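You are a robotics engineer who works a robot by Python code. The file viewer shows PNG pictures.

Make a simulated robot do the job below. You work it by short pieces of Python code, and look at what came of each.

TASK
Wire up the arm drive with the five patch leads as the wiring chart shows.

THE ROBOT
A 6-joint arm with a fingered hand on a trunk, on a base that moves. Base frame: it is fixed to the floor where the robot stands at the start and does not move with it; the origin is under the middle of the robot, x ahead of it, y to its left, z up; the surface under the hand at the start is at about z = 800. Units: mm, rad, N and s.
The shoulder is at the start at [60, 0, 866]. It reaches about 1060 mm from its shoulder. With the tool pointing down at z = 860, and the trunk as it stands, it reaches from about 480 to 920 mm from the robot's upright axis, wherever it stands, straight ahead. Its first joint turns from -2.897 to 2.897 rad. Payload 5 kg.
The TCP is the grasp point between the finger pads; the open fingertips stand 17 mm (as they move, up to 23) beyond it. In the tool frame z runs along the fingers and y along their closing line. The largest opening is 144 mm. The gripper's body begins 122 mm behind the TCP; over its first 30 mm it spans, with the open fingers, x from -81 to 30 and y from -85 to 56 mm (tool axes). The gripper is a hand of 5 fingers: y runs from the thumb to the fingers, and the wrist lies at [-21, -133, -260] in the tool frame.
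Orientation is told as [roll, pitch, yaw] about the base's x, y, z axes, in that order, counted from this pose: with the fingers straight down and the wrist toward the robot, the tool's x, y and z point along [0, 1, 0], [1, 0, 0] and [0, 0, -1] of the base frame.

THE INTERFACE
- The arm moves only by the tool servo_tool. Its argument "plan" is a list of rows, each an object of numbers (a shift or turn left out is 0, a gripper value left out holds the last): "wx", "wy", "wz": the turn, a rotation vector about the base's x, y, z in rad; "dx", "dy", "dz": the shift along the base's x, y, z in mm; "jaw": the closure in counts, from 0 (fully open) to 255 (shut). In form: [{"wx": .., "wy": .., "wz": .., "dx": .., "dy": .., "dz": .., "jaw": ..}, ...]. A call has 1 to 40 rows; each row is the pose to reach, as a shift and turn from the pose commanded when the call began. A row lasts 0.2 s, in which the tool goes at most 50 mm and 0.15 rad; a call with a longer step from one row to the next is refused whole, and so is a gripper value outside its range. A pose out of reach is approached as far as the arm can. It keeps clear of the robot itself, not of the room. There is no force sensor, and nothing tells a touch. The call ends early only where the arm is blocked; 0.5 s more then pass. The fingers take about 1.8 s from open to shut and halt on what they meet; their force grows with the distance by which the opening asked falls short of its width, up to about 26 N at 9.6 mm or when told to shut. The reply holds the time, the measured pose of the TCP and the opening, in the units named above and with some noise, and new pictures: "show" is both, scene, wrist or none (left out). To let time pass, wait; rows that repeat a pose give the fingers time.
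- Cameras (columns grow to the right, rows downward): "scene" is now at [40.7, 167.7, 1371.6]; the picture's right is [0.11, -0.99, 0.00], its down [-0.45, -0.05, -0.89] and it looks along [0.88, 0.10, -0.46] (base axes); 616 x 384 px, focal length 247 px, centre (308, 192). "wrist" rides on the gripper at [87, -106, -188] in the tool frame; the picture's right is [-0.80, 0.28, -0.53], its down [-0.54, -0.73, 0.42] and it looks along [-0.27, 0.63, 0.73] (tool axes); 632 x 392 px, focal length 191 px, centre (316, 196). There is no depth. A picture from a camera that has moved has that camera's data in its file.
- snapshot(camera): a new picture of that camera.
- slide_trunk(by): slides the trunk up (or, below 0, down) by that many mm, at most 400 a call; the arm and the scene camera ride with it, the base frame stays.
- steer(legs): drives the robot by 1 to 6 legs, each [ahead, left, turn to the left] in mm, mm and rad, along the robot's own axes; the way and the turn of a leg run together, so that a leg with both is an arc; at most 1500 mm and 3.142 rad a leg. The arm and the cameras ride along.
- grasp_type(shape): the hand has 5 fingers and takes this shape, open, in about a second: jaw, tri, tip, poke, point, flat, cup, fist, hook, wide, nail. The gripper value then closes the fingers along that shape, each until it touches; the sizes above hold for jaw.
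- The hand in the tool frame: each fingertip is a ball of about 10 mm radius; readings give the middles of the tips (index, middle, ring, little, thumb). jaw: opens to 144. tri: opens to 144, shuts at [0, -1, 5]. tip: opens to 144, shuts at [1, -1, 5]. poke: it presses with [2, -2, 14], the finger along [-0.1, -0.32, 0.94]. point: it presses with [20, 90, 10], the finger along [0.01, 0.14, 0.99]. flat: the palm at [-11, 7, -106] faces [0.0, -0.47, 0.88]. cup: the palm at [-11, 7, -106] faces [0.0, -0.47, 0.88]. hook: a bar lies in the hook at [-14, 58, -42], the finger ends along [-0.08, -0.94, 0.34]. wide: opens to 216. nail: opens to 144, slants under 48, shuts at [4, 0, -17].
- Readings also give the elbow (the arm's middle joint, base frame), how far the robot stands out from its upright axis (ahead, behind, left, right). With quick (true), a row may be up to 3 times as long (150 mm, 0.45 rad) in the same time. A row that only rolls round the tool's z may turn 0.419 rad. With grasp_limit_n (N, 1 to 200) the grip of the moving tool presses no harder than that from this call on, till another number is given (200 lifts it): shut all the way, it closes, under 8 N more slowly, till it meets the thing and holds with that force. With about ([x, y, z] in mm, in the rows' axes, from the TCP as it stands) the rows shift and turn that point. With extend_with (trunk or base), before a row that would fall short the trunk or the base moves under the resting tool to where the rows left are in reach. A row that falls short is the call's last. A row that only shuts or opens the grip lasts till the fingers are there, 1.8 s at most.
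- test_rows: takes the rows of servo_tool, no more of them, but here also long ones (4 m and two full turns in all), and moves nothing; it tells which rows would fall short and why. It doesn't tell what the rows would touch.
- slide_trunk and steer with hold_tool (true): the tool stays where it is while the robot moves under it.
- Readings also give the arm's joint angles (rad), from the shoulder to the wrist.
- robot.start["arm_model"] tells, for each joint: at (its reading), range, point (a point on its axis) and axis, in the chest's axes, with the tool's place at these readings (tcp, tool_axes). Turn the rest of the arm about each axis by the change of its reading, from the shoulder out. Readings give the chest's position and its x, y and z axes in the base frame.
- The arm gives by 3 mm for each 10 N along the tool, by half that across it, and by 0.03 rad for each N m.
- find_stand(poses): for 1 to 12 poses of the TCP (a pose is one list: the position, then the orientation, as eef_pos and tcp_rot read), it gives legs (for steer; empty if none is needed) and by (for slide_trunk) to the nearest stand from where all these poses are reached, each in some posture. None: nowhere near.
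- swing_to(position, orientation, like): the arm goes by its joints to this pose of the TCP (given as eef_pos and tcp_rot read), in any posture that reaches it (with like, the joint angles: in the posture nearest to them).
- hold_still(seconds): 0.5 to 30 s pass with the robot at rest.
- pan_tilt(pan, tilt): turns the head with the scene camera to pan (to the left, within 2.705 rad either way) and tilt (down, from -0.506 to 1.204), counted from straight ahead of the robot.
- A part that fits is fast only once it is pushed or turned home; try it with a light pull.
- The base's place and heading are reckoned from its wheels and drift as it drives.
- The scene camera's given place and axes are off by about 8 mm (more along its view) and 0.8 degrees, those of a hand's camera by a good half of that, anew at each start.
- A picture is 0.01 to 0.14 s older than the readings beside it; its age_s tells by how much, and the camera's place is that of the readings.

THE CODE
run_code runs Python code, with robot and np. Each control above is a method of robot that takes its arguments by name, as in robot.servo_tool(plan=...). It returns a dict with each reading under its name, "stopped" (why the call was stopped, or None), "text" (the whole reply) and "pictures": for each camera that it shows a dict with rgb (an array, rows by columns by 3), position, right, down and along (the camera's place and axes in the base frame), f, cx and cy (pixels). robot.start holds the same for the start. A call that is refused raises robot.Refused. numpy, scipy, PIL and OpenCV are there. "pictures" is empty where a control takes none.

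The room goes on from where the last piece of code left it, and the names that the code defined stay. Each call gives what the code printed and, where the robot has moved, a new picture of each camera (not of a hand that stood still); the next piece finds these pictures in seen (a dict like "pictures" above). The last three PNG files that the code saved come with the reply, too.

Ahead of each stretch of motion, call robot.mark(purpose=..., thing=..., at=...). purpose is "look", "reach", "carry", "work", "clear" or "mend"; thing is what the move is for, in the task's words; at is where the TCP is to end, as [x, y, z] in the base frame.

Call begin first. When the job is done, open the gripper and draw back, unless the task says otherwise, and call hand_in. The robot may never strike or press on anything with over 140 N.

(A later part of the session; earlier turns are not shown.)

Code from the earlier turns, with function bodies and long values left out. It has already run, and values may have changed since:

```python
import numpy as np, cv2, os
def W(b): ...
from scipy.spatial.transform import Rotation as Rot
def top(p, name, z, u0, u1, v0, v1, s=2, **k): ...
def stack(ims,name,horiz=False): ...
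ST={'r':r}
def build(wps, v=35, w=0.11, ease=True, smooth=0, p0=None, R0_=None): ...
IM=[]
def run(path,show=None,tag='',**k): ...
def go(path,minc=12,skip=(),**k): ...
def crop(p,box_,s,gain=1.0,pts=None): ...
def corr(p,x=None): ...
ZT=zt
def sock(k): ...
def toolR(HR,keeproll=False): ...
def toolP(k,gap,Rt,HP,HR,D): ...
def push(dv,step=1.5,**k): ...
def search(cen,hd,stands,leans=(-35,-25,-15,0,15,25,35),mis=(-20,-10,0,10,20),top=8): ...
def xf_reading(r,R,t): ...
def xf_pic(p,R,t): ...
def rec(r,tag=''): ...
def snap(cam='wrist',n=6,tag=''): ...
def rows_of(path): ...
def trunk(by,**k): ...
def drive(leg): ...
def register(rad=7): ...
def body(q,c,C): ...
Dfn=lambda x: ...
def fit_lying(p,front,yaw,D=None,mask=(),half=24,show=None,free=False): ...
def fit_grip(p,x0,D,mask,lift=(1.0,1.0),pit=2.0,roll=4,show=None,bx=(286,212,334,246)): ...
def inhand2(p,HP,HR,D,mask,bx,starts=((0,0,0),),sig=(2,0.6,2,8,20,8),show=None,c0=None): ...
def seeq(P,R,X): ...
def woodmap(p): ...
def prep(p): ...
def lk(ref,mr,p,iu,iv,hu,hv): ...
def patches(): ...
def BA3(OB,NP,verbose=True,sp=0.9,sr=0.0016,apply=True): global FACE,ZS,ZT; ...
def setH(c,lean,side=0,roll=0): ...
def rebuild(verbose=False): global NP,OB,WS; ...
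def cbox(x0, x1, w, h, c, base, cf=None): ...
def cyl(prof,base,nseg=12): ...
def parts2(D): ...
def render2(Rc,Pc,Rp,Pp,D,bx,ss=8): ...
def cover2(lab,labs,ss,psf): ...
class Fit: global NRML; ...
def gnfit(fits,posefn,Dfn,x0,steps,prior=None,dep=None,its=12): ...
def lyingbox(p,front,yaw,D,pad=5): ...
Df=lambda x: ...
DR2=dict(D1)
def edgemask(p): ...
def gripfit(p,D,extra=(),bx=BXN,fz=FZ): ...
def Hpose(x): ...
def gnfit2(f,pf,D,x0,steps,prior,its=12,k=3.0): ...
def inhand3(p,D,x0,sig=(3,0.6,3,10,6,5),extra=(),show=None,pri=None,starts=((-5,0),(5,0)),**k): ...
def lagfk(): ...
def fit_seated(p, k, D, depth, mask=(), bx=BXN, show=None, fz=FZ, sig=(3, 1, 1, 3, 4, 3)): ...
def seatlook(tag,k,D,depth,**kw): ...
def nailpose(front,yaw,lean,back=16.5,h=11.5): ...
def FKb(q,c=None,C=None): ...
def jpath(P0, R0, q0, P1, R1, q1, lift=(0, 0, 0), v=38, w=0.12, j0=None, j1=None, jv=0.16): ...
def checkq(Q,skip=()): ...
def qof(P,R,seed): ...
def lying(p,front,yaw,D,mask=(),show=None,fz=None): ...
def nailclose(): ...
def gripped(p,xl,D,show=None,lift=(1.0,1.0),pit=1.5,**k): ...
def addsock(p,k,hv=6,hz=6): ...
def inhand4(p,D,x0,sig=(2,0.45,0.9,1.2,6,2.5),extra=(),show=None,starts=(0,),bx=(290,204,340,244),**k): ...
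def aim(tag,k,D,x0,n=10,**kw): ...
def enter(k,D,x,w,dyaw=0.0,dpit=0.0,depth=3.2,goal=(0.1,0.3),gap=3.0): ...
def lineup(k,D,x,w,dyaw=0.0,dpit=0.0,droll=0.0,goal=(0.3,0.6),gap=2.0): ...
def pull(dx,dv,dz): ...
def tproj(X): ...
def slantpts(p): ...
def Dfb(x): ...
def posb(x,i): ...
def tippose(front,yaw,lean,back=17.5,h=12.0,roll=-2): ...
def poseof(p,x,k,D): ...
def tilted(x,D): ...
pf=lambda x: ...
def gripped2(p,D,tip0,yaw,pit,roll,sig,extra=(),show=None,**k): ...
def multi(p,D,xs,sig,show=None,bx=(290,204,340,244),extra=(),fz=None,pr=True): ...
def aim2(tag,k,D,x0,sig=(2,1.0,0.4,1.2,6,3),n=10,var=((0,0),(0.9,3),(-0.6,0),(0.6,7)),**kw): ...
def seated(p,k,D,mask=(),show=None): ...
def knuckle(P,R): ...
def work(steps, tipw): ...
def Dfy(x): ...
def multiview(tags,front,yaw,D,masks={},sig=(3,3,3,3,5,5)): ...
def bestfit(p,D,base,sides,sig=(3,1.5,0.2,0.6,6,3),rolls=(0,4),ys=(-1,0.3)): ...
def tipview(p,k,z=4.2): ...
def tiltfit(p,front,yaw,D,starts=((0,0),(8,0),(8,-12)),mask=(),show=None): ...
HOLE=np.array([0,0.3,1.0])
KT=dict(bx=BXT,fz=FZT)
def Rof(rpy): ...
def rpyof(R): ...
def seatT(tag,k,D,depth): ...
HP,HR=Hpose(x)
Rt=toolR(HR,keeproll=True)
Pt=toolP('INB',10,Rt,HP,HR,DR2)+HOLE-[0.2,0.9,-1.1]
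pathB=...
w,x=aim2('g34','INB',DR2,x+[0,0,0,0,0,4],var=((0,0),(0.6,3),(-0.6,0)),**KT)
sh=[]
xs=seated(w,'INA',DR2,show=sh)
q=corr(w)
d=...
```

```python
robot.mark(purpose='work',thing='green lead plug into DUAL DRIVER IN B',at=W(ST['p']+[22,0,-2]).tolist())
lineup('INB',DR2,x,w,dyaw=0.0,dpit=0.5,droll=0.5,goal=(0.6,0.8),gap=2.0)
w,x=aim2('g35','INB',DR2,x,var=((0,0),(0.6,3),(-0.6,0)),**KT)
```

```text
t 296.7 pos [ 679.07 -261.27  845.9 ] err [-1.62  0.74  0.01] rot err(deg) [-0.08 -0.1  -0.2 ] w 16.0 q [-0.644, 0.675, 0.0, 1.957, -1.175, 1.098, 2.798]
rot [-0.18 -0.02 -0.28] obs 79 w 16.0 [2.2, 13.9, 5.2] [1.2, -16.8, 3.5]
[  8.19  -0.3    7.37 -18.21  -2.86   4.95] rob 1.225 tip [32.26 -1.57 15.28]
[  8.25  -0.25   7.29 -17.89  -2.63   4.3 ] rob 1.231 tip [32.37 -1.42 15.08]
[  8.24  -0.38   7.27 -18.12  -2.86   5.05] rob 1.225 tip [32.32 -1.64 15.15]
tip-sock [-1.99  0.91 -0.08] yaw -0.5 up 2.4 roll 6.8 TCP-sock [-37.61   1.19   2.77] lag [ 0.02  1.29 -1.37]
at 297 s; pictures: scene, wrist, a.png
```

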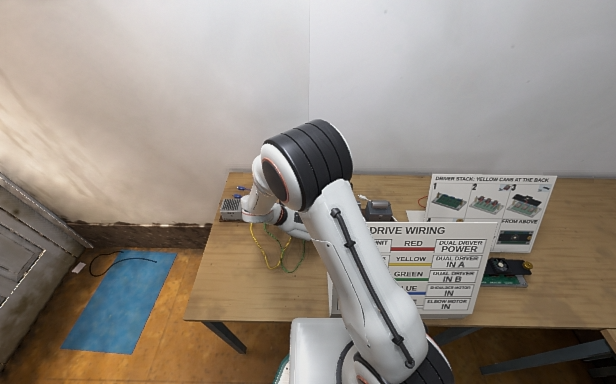

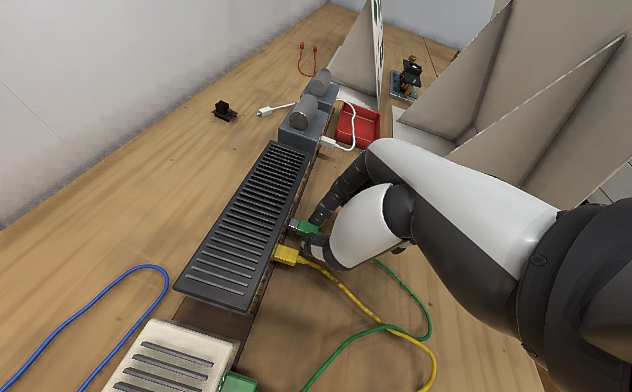

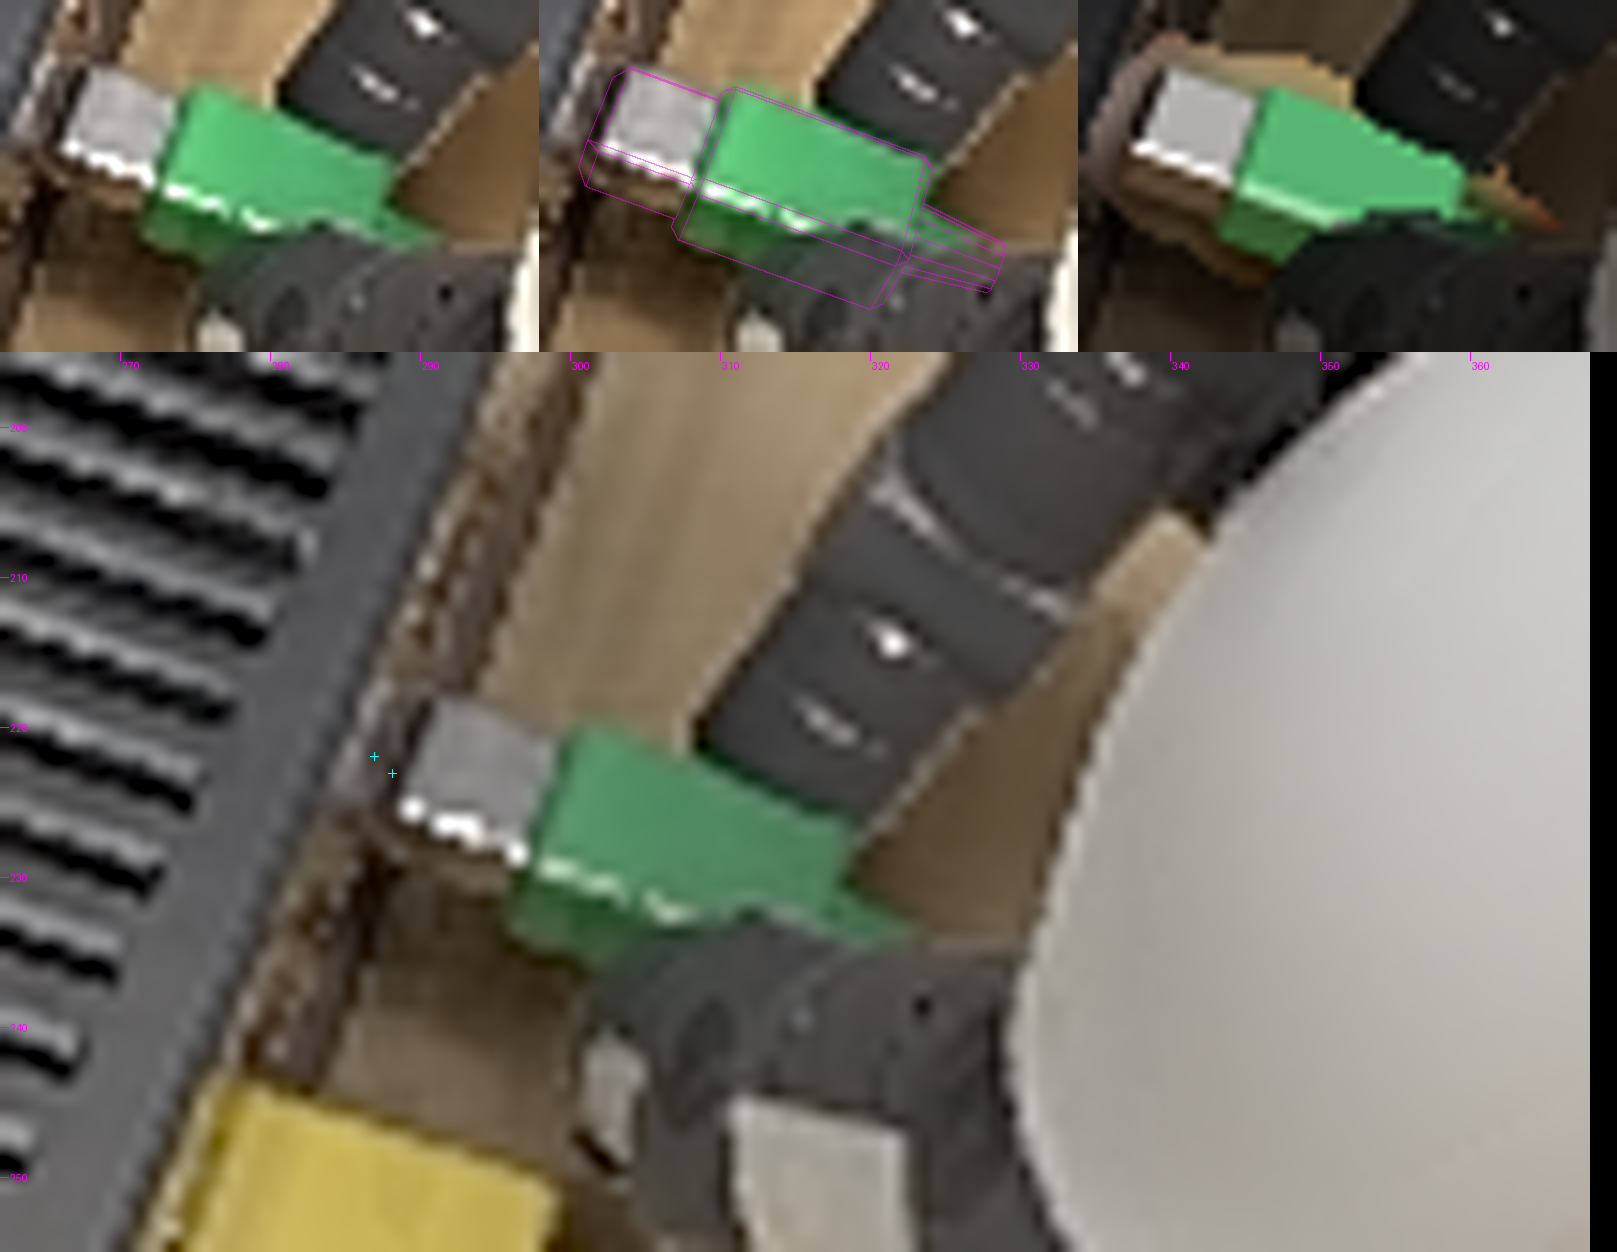

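```python
work([(0.5,-0.4,1.1,0,0,0),(1.4,-0.4,1.1,0,0,0),(2.5,-0.4,1.1,0,0,0),(3.6,-0.4,1.1,0,0,0),(4.8,-0.3,1.0,0,0,0),(6.0,-0.2,1.0,0,0,0)],sock('INB')+HOLE)
w,x=aim2('g36','INB',DR2,x,var=((0,0),(0.6,3),(-0.6,0)),**KT)
```

```text
t 298.1 pos [ 684.16 -261.7   845.  ] err [-2.53  0.52 -1.89] rot err(deg) [-0.19  0.02 -0.08] w 16.0 q [-0.637, 0.679, 0.0, 1.944, -1.175, 1.103, 2.784]
rot [-0.23  0.03 -0.27] obs 80 w 16.0 [2.2, 13.9, 5.2] [-0.2, -15.4, 2.8]
[  7.33  -0.41   7.24 -18.94  -3.85   4.86] rob 1.221 tip [31.27 -2.11 15.46]
[  7.35  -0.23   7.34 -18.5   -4.31   4.41] rob 1.228 tip [31.33 -2.14 15.37]
[  7.34  -0.42   7.26 -18.79  -3.91   4.89] rob 1.219 tip [31.3  -2.15 15.41]
tip-sock [1.97 0.96 0.18] yaw 0.6 up 1.7 roll 6.6 TCP-sock [-32.8    0.65   3.65] lag [-1.17  0.95 -1.46]
at 298 s; pictures: scene, wrist, a.png
```

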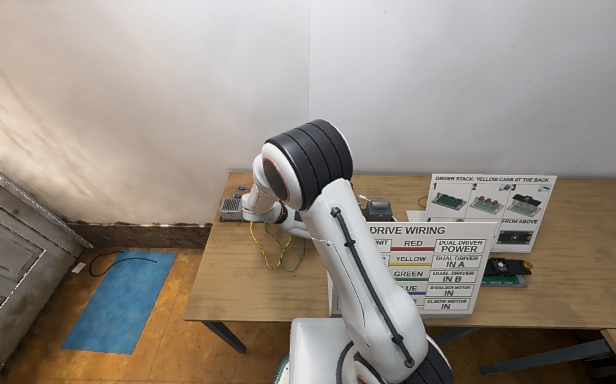

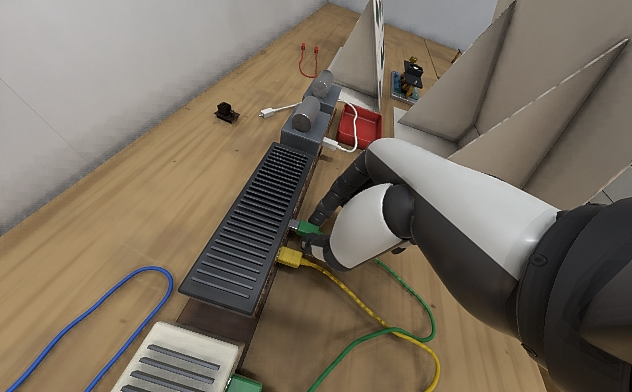

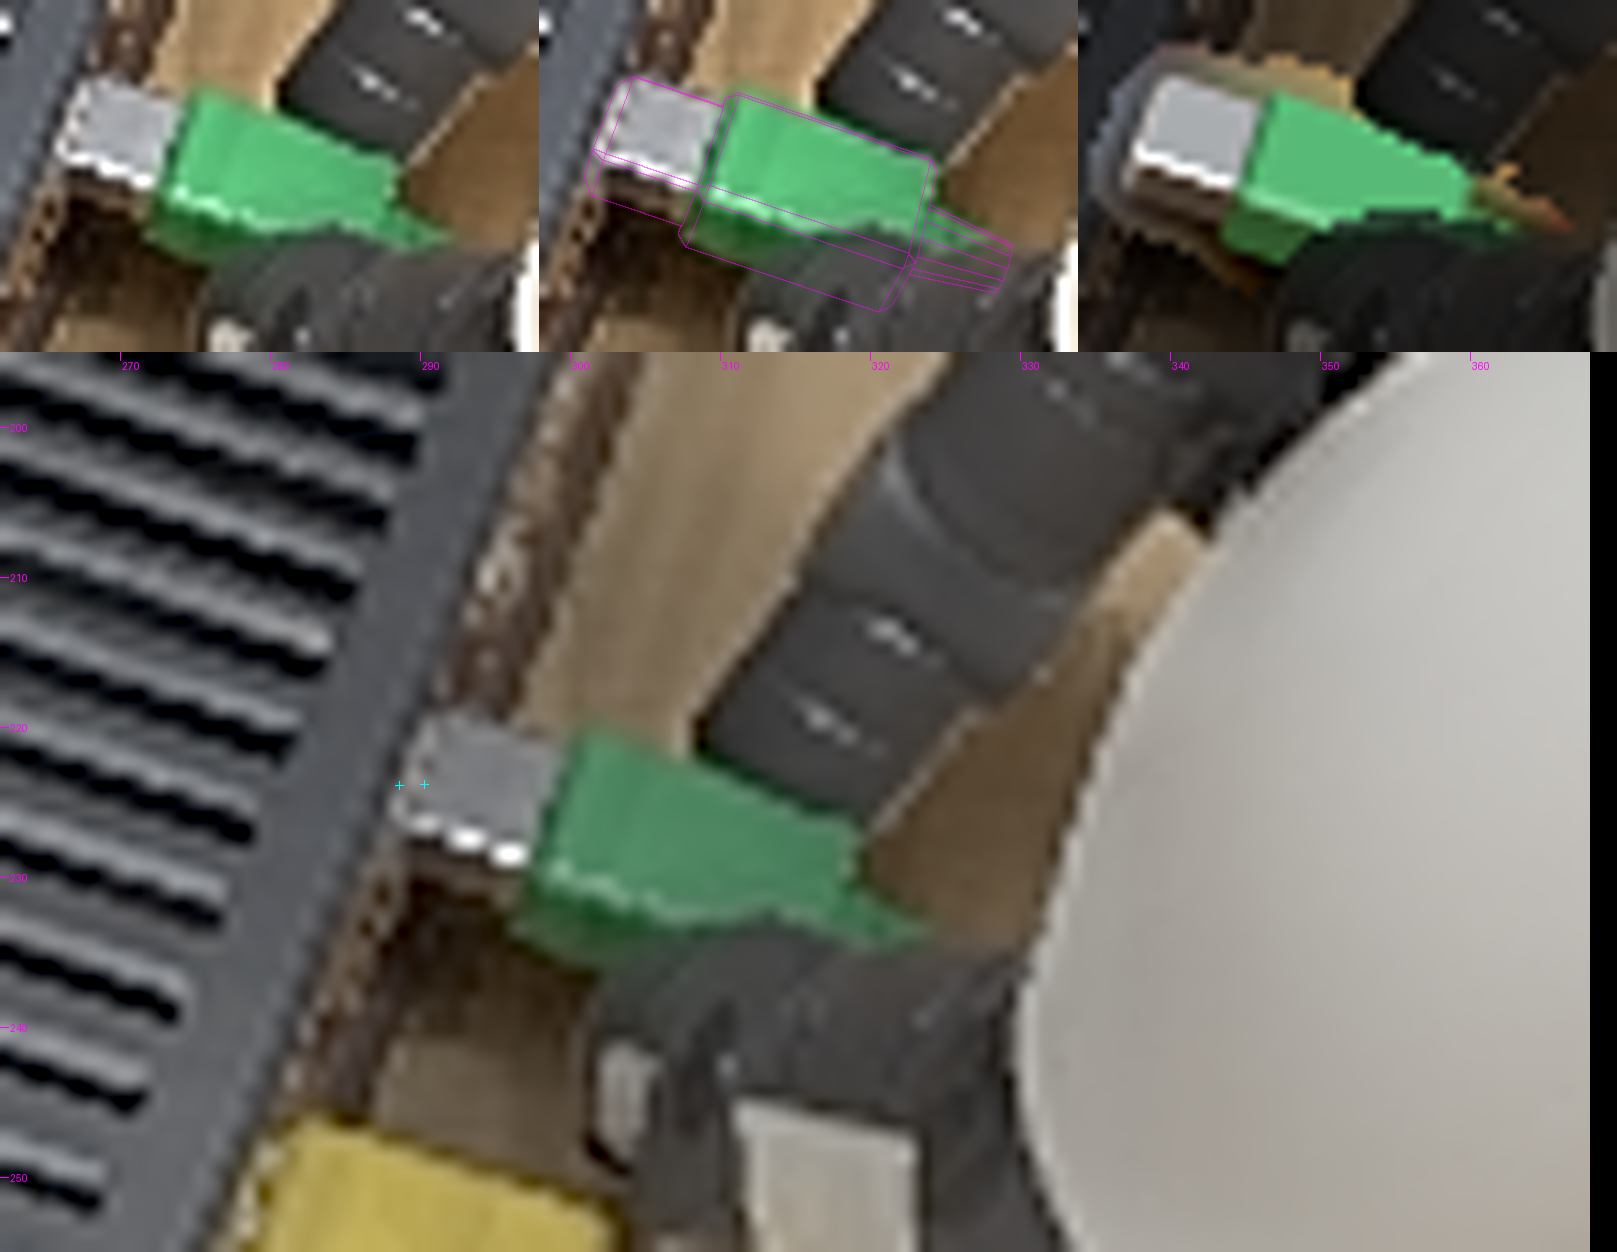

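```python
work([(0.4,0.4,-0.2,0,0.3,-1.5),(0.8,0.8,-0.4,0,0.6,-3),(1.2,1.2,-0.6,0,0.8,-4),(1.6,1.4,-0.6,0,0.8,-4)],sock('INB')+[1.8,0.6,0.5])
w,x=aim2('g37','INB',DR2,x,var=((0,0),(0.6,3),(-0.6,0)),**KT)
```

```text
t 299.1 pos [ 684.94 -261.34  845.8 ] err [-3.4  -0.78 -0.96] rot err(deg) [-0.17 -0.12  0.12] w 16.0 q [-0.658, 0.721, 0.0, 1.894, -1.203, 1.196, 2.735]
rot [-0.11 -0.06  0.03] obs 70 w 16.0 [1.9, 15.5, 4.2] [-0.2, -15.4, 2.8]
[  6.84   0.42   7.34 -19.42  -3.76   4.76] rob 1.323 tip [30.71 -1.25 15.76]
[  6.75   0.28   7.42 -19.89  -2.77   6.18] rob 1.289 tip [30.58 -0.95 16.05]
[  6.86   0.04   7.31 -19.35  -3.47  -0.69] rob 1.386 tip [30.75 -1.5  15.7 ]
tip-sock [ 3.12  0.68 -0.93] yaw -0.2 up -0.1 roll 4.1 TCP-sock [-31.09   1.67   3.8 ] lag [-1.1   0.32 -1.19]
at 299 s; pictures: scene, wrist, a.png
```

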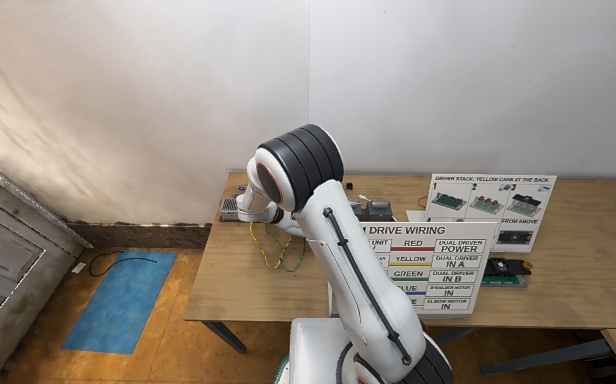

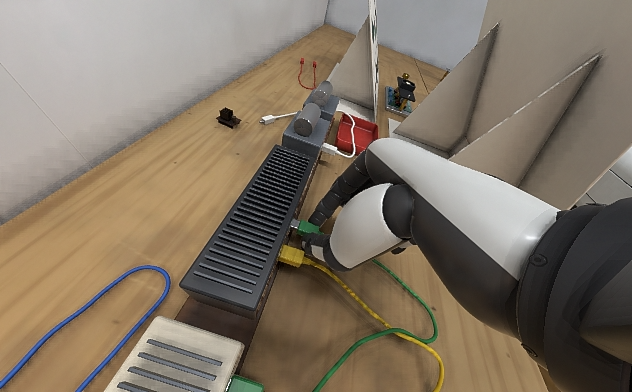

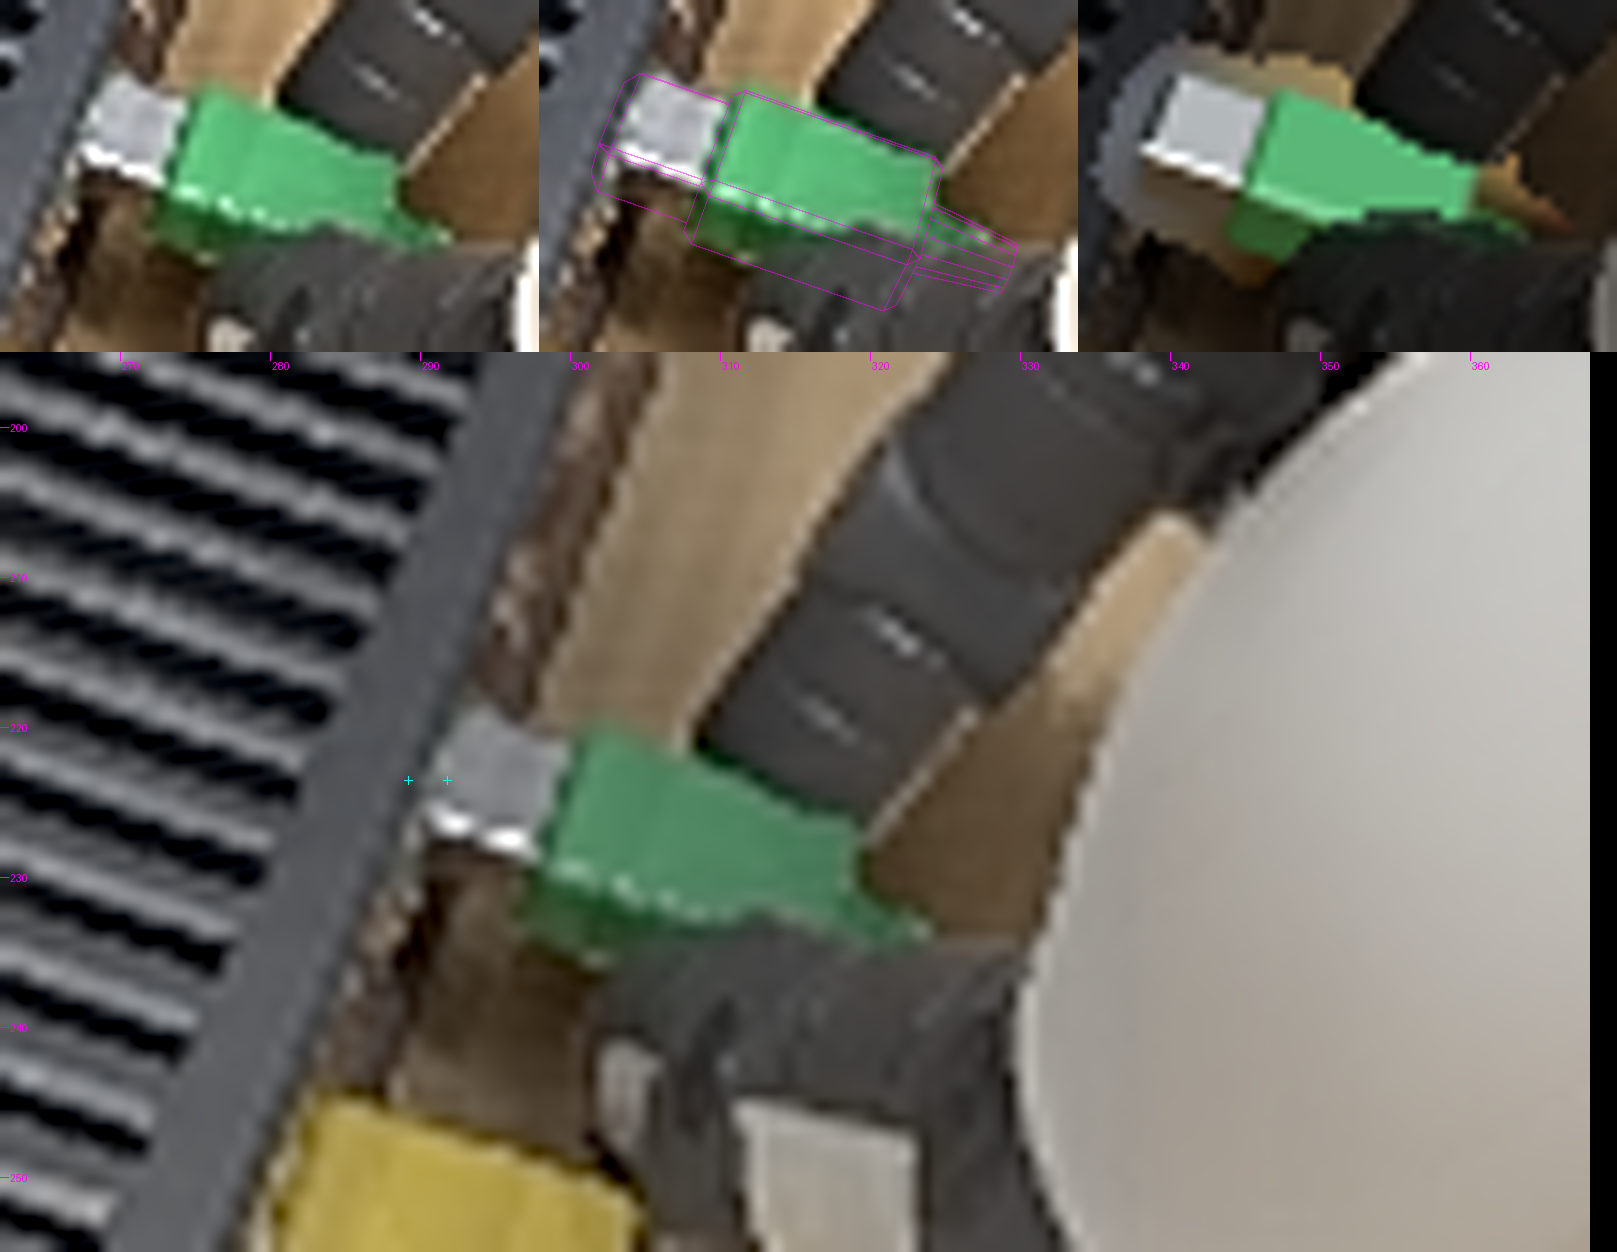

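```python
work([(0.8,0,0,0,0,1),(1.7,0.1,-0.1,0,0,2),(2.7,0.2,-0.1,0,0,3),(3.8,0.3,-0.1,0,0,3.5),(5.0,0.4,-0.1,0,0,3.5)],sock('INB')+[3,0.6,0.5])
w,xs=seatT('g38','INB',DR2,7)
```

```text
t 300.4 pos [ 689.75 -259.64  846.3 ] err [-3.59  0.72 -0.42] rot err(deg) [-0.35 -0.29 -0.41] w 16.0 q [-0.635, 0.693, 0.0, 1.915, -1.168, 1.129, 2.749]
BA [ 690.2  -260.05  846.32] BA-cmd [-3.14  0.31 -0.4 ] rot [-0.36 -0.22 -0.42] [ 1.9 15.5  4.2] [ -0.2 -15.4   2.8] index [-25.81 -13.74   0.94] thumb [-26.43  17.23   2.16]
front-sock [-5.88  0.39 -0.1 ] down,yaw,roll [-0.62  0.36  0.7 ] depth 6.5 rob 0.93
at 300 s; pictures: scene, wrist, a.png
```

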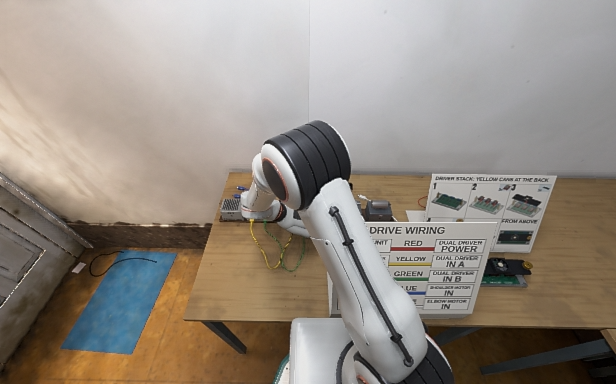

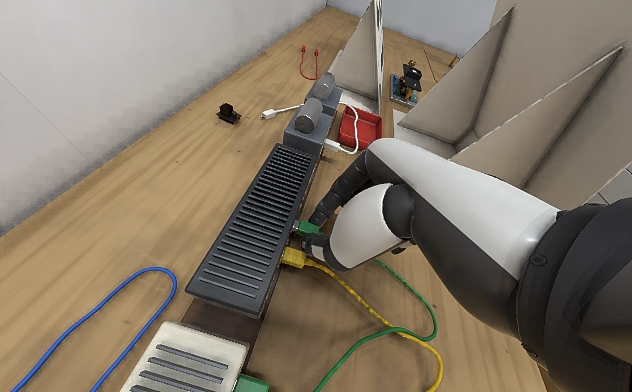

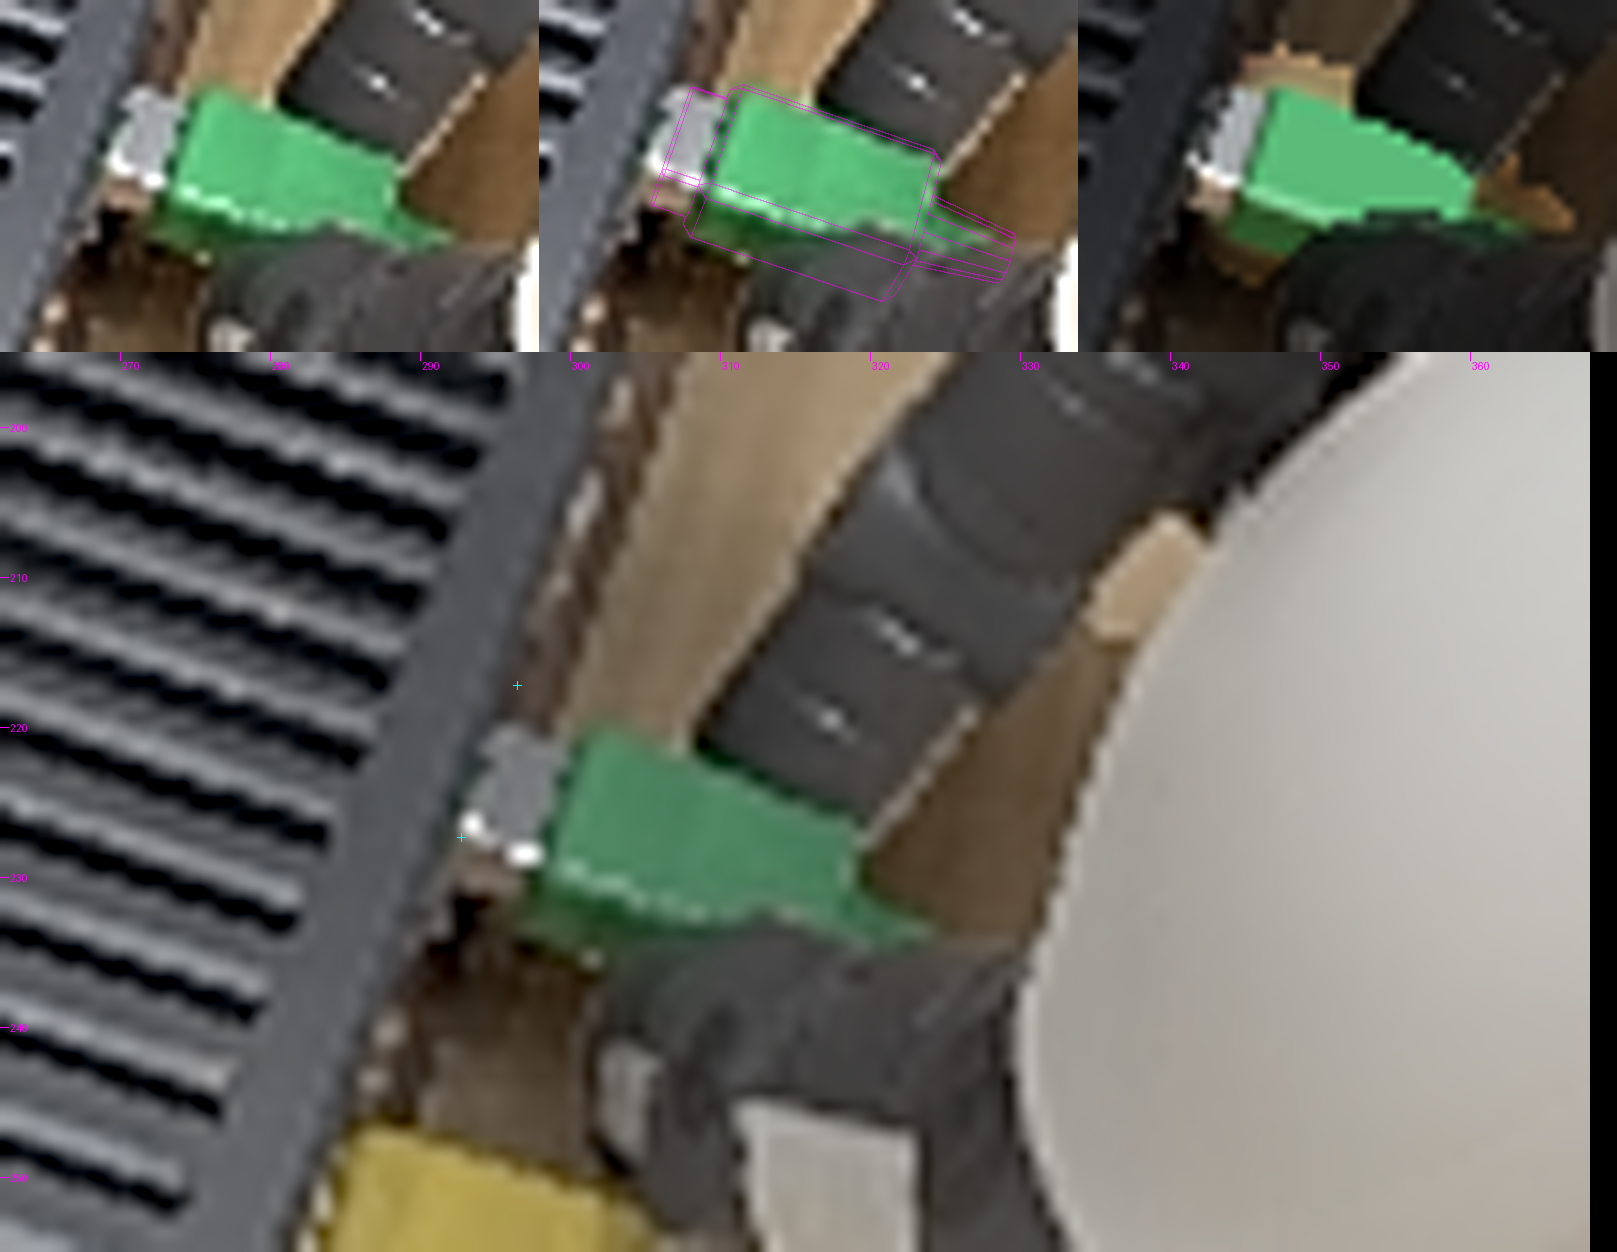

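```python
p0=ST['p'].copy()
run([(p0+d,ST['R'],255) for d in np.array([[1.5,0.3,0],[3,0.6,0],[4.5,0.9,-0.1],[6,1.2,-0.2],[7.5,1.5,-0.3],[9,1.6,-0.3],[10.4,1.6,-0.3]])])
w,xs=seatT('g39','INB',DR2,12)
```

```text
t 302.0 pos [ 696.61 -260.7   846.1 ] err [-7.13 -1.94 -0.32] rot err(deg) [-0.51 -0.05 -0.57] w 17.0 q [-0.625, 0.707, 0.0, 1.887, -1.166, 1.14, 2.728]
BA [ 697.48 -260.07  846.33] BA-cmd [-6.26 -1.31 -0.09] rot [-0.46 -0.05 -0.63] [ 0.5 15.5  4.2] [ -1.4 -15.9   3.6] index [-19.9  -13.67   0.48] thumb [-19.91  17.79   0.97]
front-sock [-0.34  0.38 -0.07] down,yaw,roll [-0.68 -1.59  2.88] depth 12.0 rob 0.64
at 302 s; pictures: scene, wrist, a.png
```

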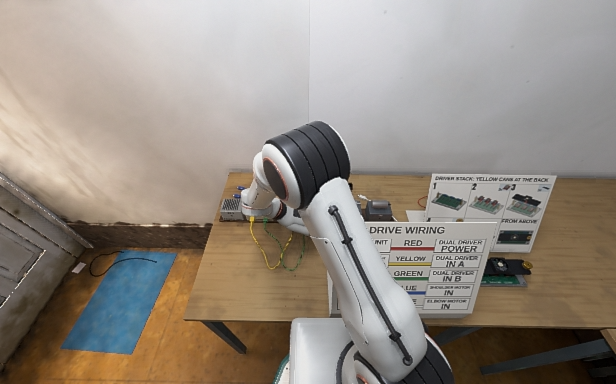

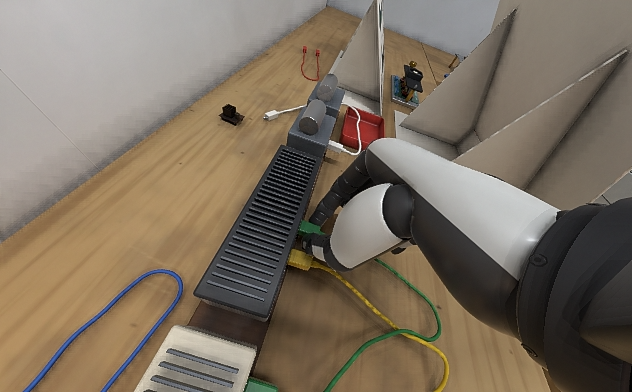

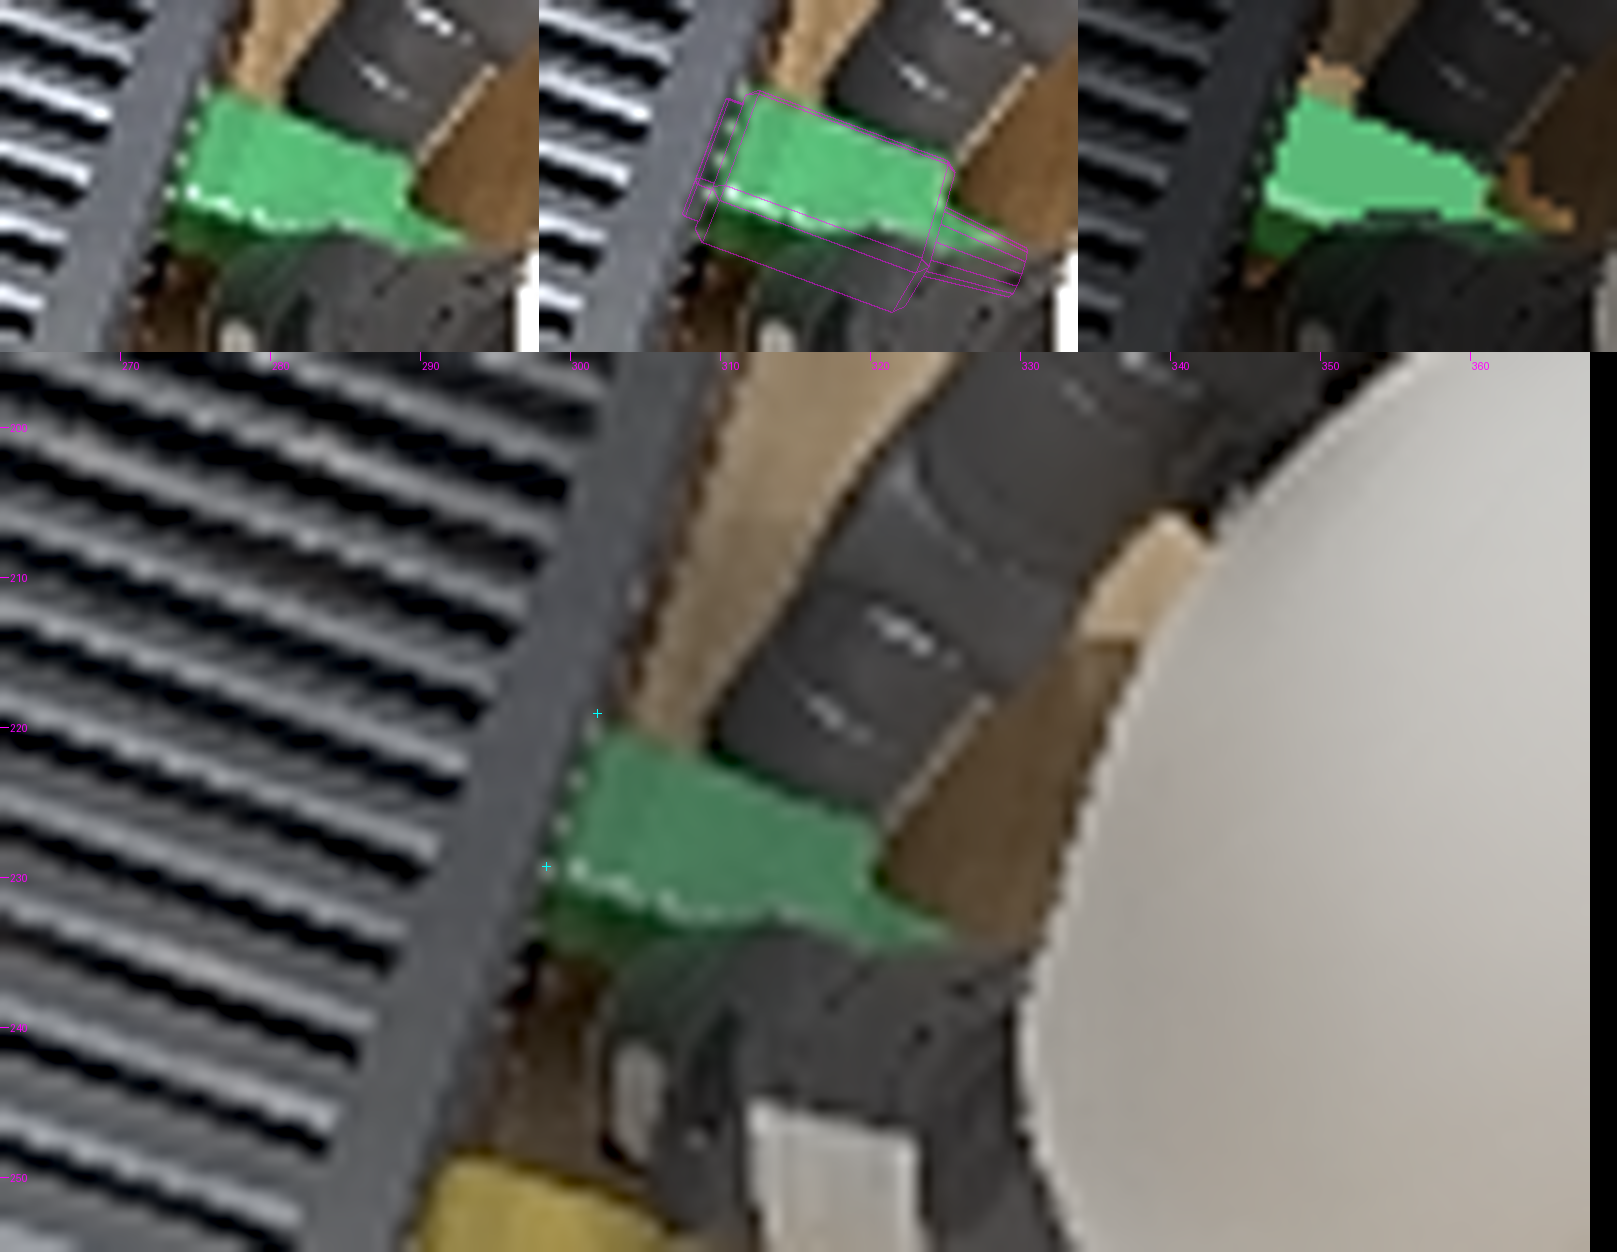

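```python
push([1.5,0,0],step=0.8)
w,xs=seatT('g40','INB',DR2,12)
```

```text
t 302.7 pos [ 697.1  -260.63  846.3 ] err [-8.14 -1.87 -0.12] rot err(deg) [-0.51 -0.05 -0.69] w 17.0 q [-0.625, 0.709, 0.0, 1.883, -1.164, 1.141, 2.723]
BA [ 697.98 -259.81  846.54] BA-cmd [-7.26 -1.05  0.13] rot [-0.52  0.01 -0.71] [ 0.5 15.5  4.2] [ -1.5 -15.    3.3] index [-19.44 -13.42   0.68] thumb [-19.66  17.15   1.37]
front-sock [-0.09  0.48 -0.08] down,yaw,roll [ 0.07 -0.89  1.4 ] depth 12.3 rob 0.69
at 303 s; pictures: scene, wrist, a.png
```

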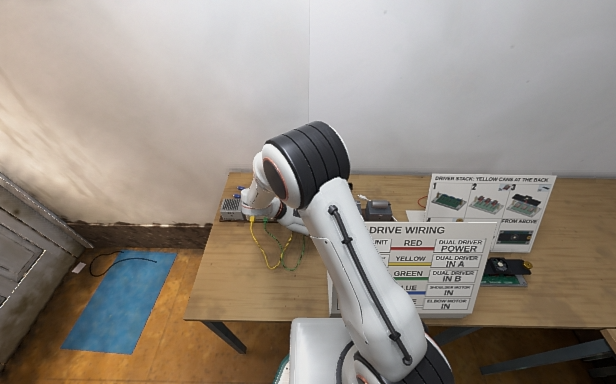

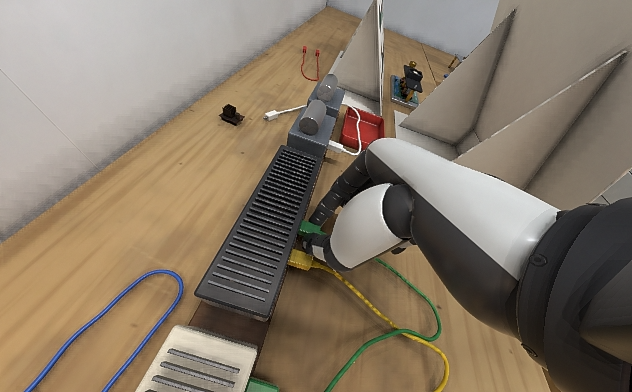

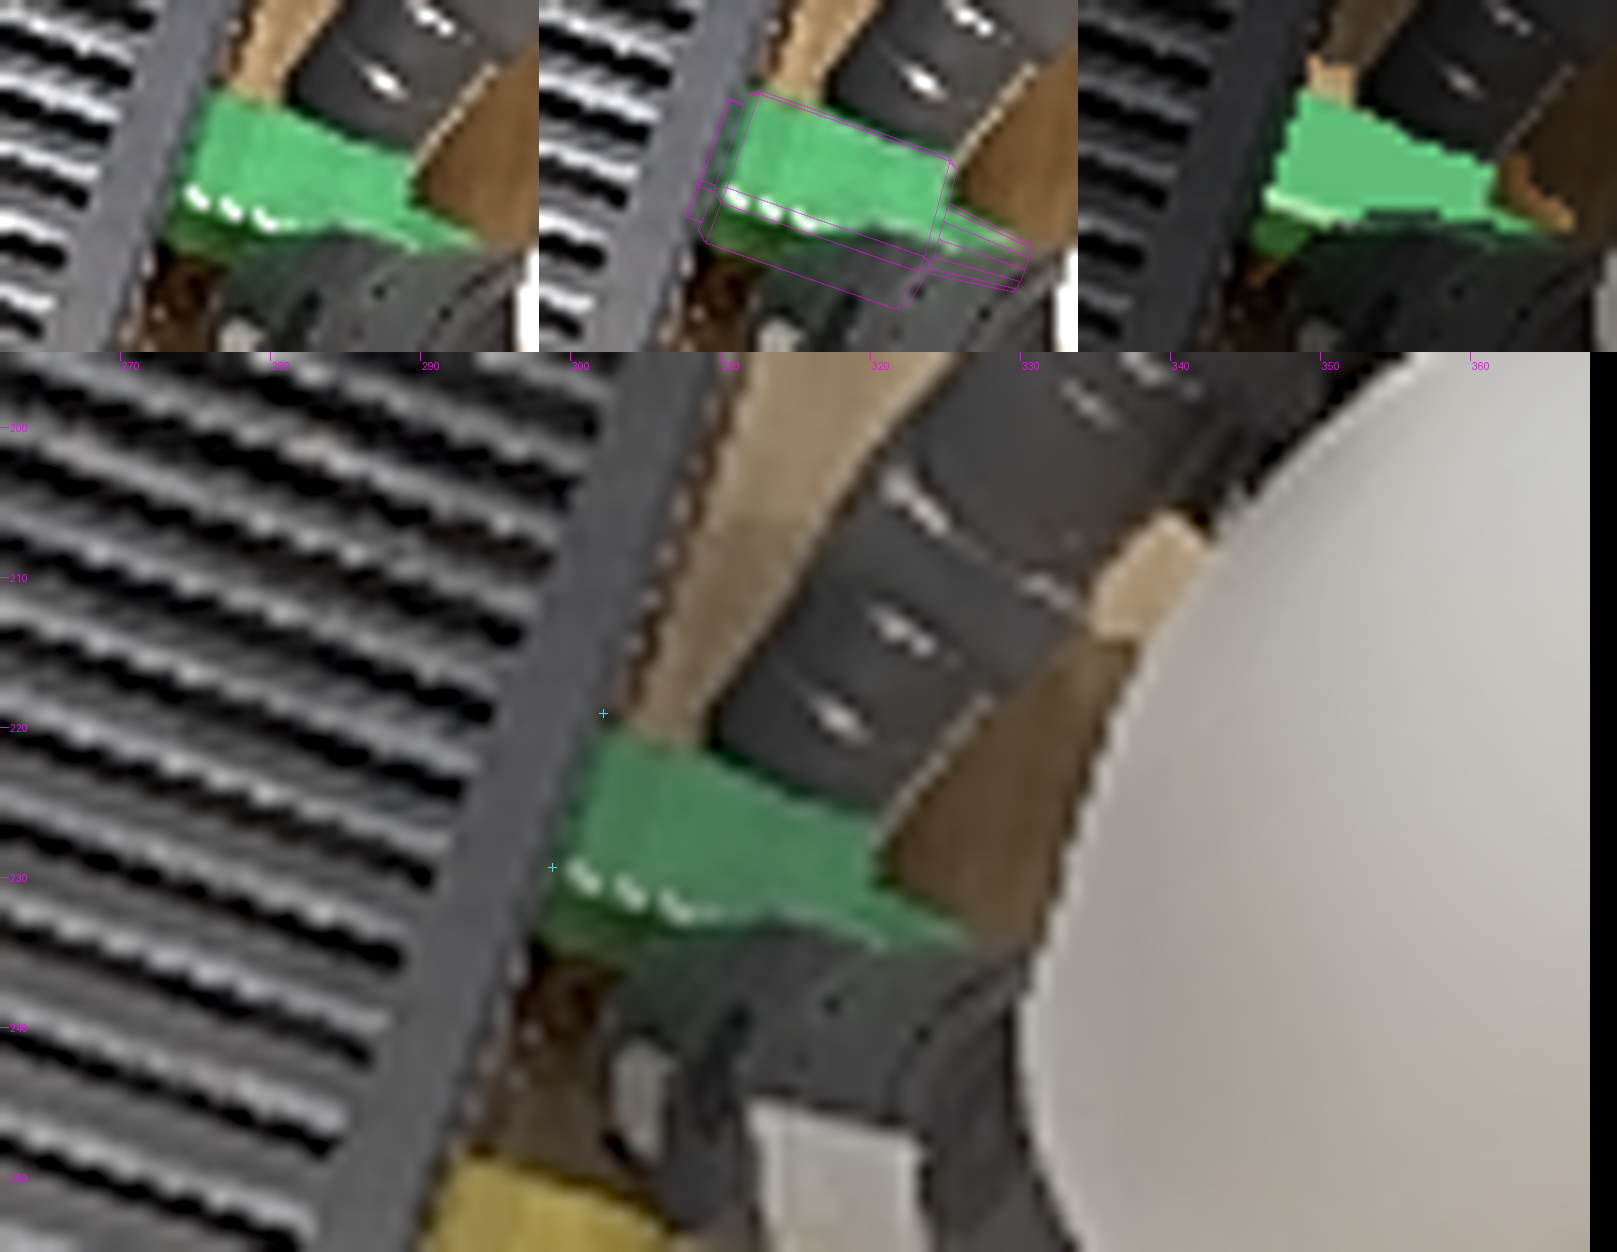

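```python
pull(-(7.3+3.9),-2.2,0.6)
w,xs=seatT('g41','INB',DR2,12)
seated(w,'INA',DR2)
top(w,'b.png',ZT+6,480,1020,120,-780,s=1.8)
```

```text
t 303.7 pos [ 694.06 -261.26  846.3 ] err [ 0.02 -0.3  -0.72] rot err(deg) [-0.25 -0.41 -0.35] w 17.1 q [-0.63, 0.696, 0.0, 1.906, -1.171, 1.127, 2.745]
BA [ 695.7  -259.98  846.53] BA-cmd [ 1.66  0.98 -0.49] rot [-0.27 -0.35 -0.3 ] [ 1.9 15.   4.3] [  1.1 -16.    3.2] index [-20.21 -13.16   1.  ] thumb [-19.56  17.83   2.43]
front-sock [-0.27  0.52 -0.17] down,yaw,roll [ 0.11 -0.92  2.65] depth 12.1 rob 0.79
g41 INA front-sock [-0.12  0.26 -0.17] down,yaw,roll [0.07 0.15 4.44] rob 1.75
at 304 s; pictures: scene, wrist, a.png, b.png
```

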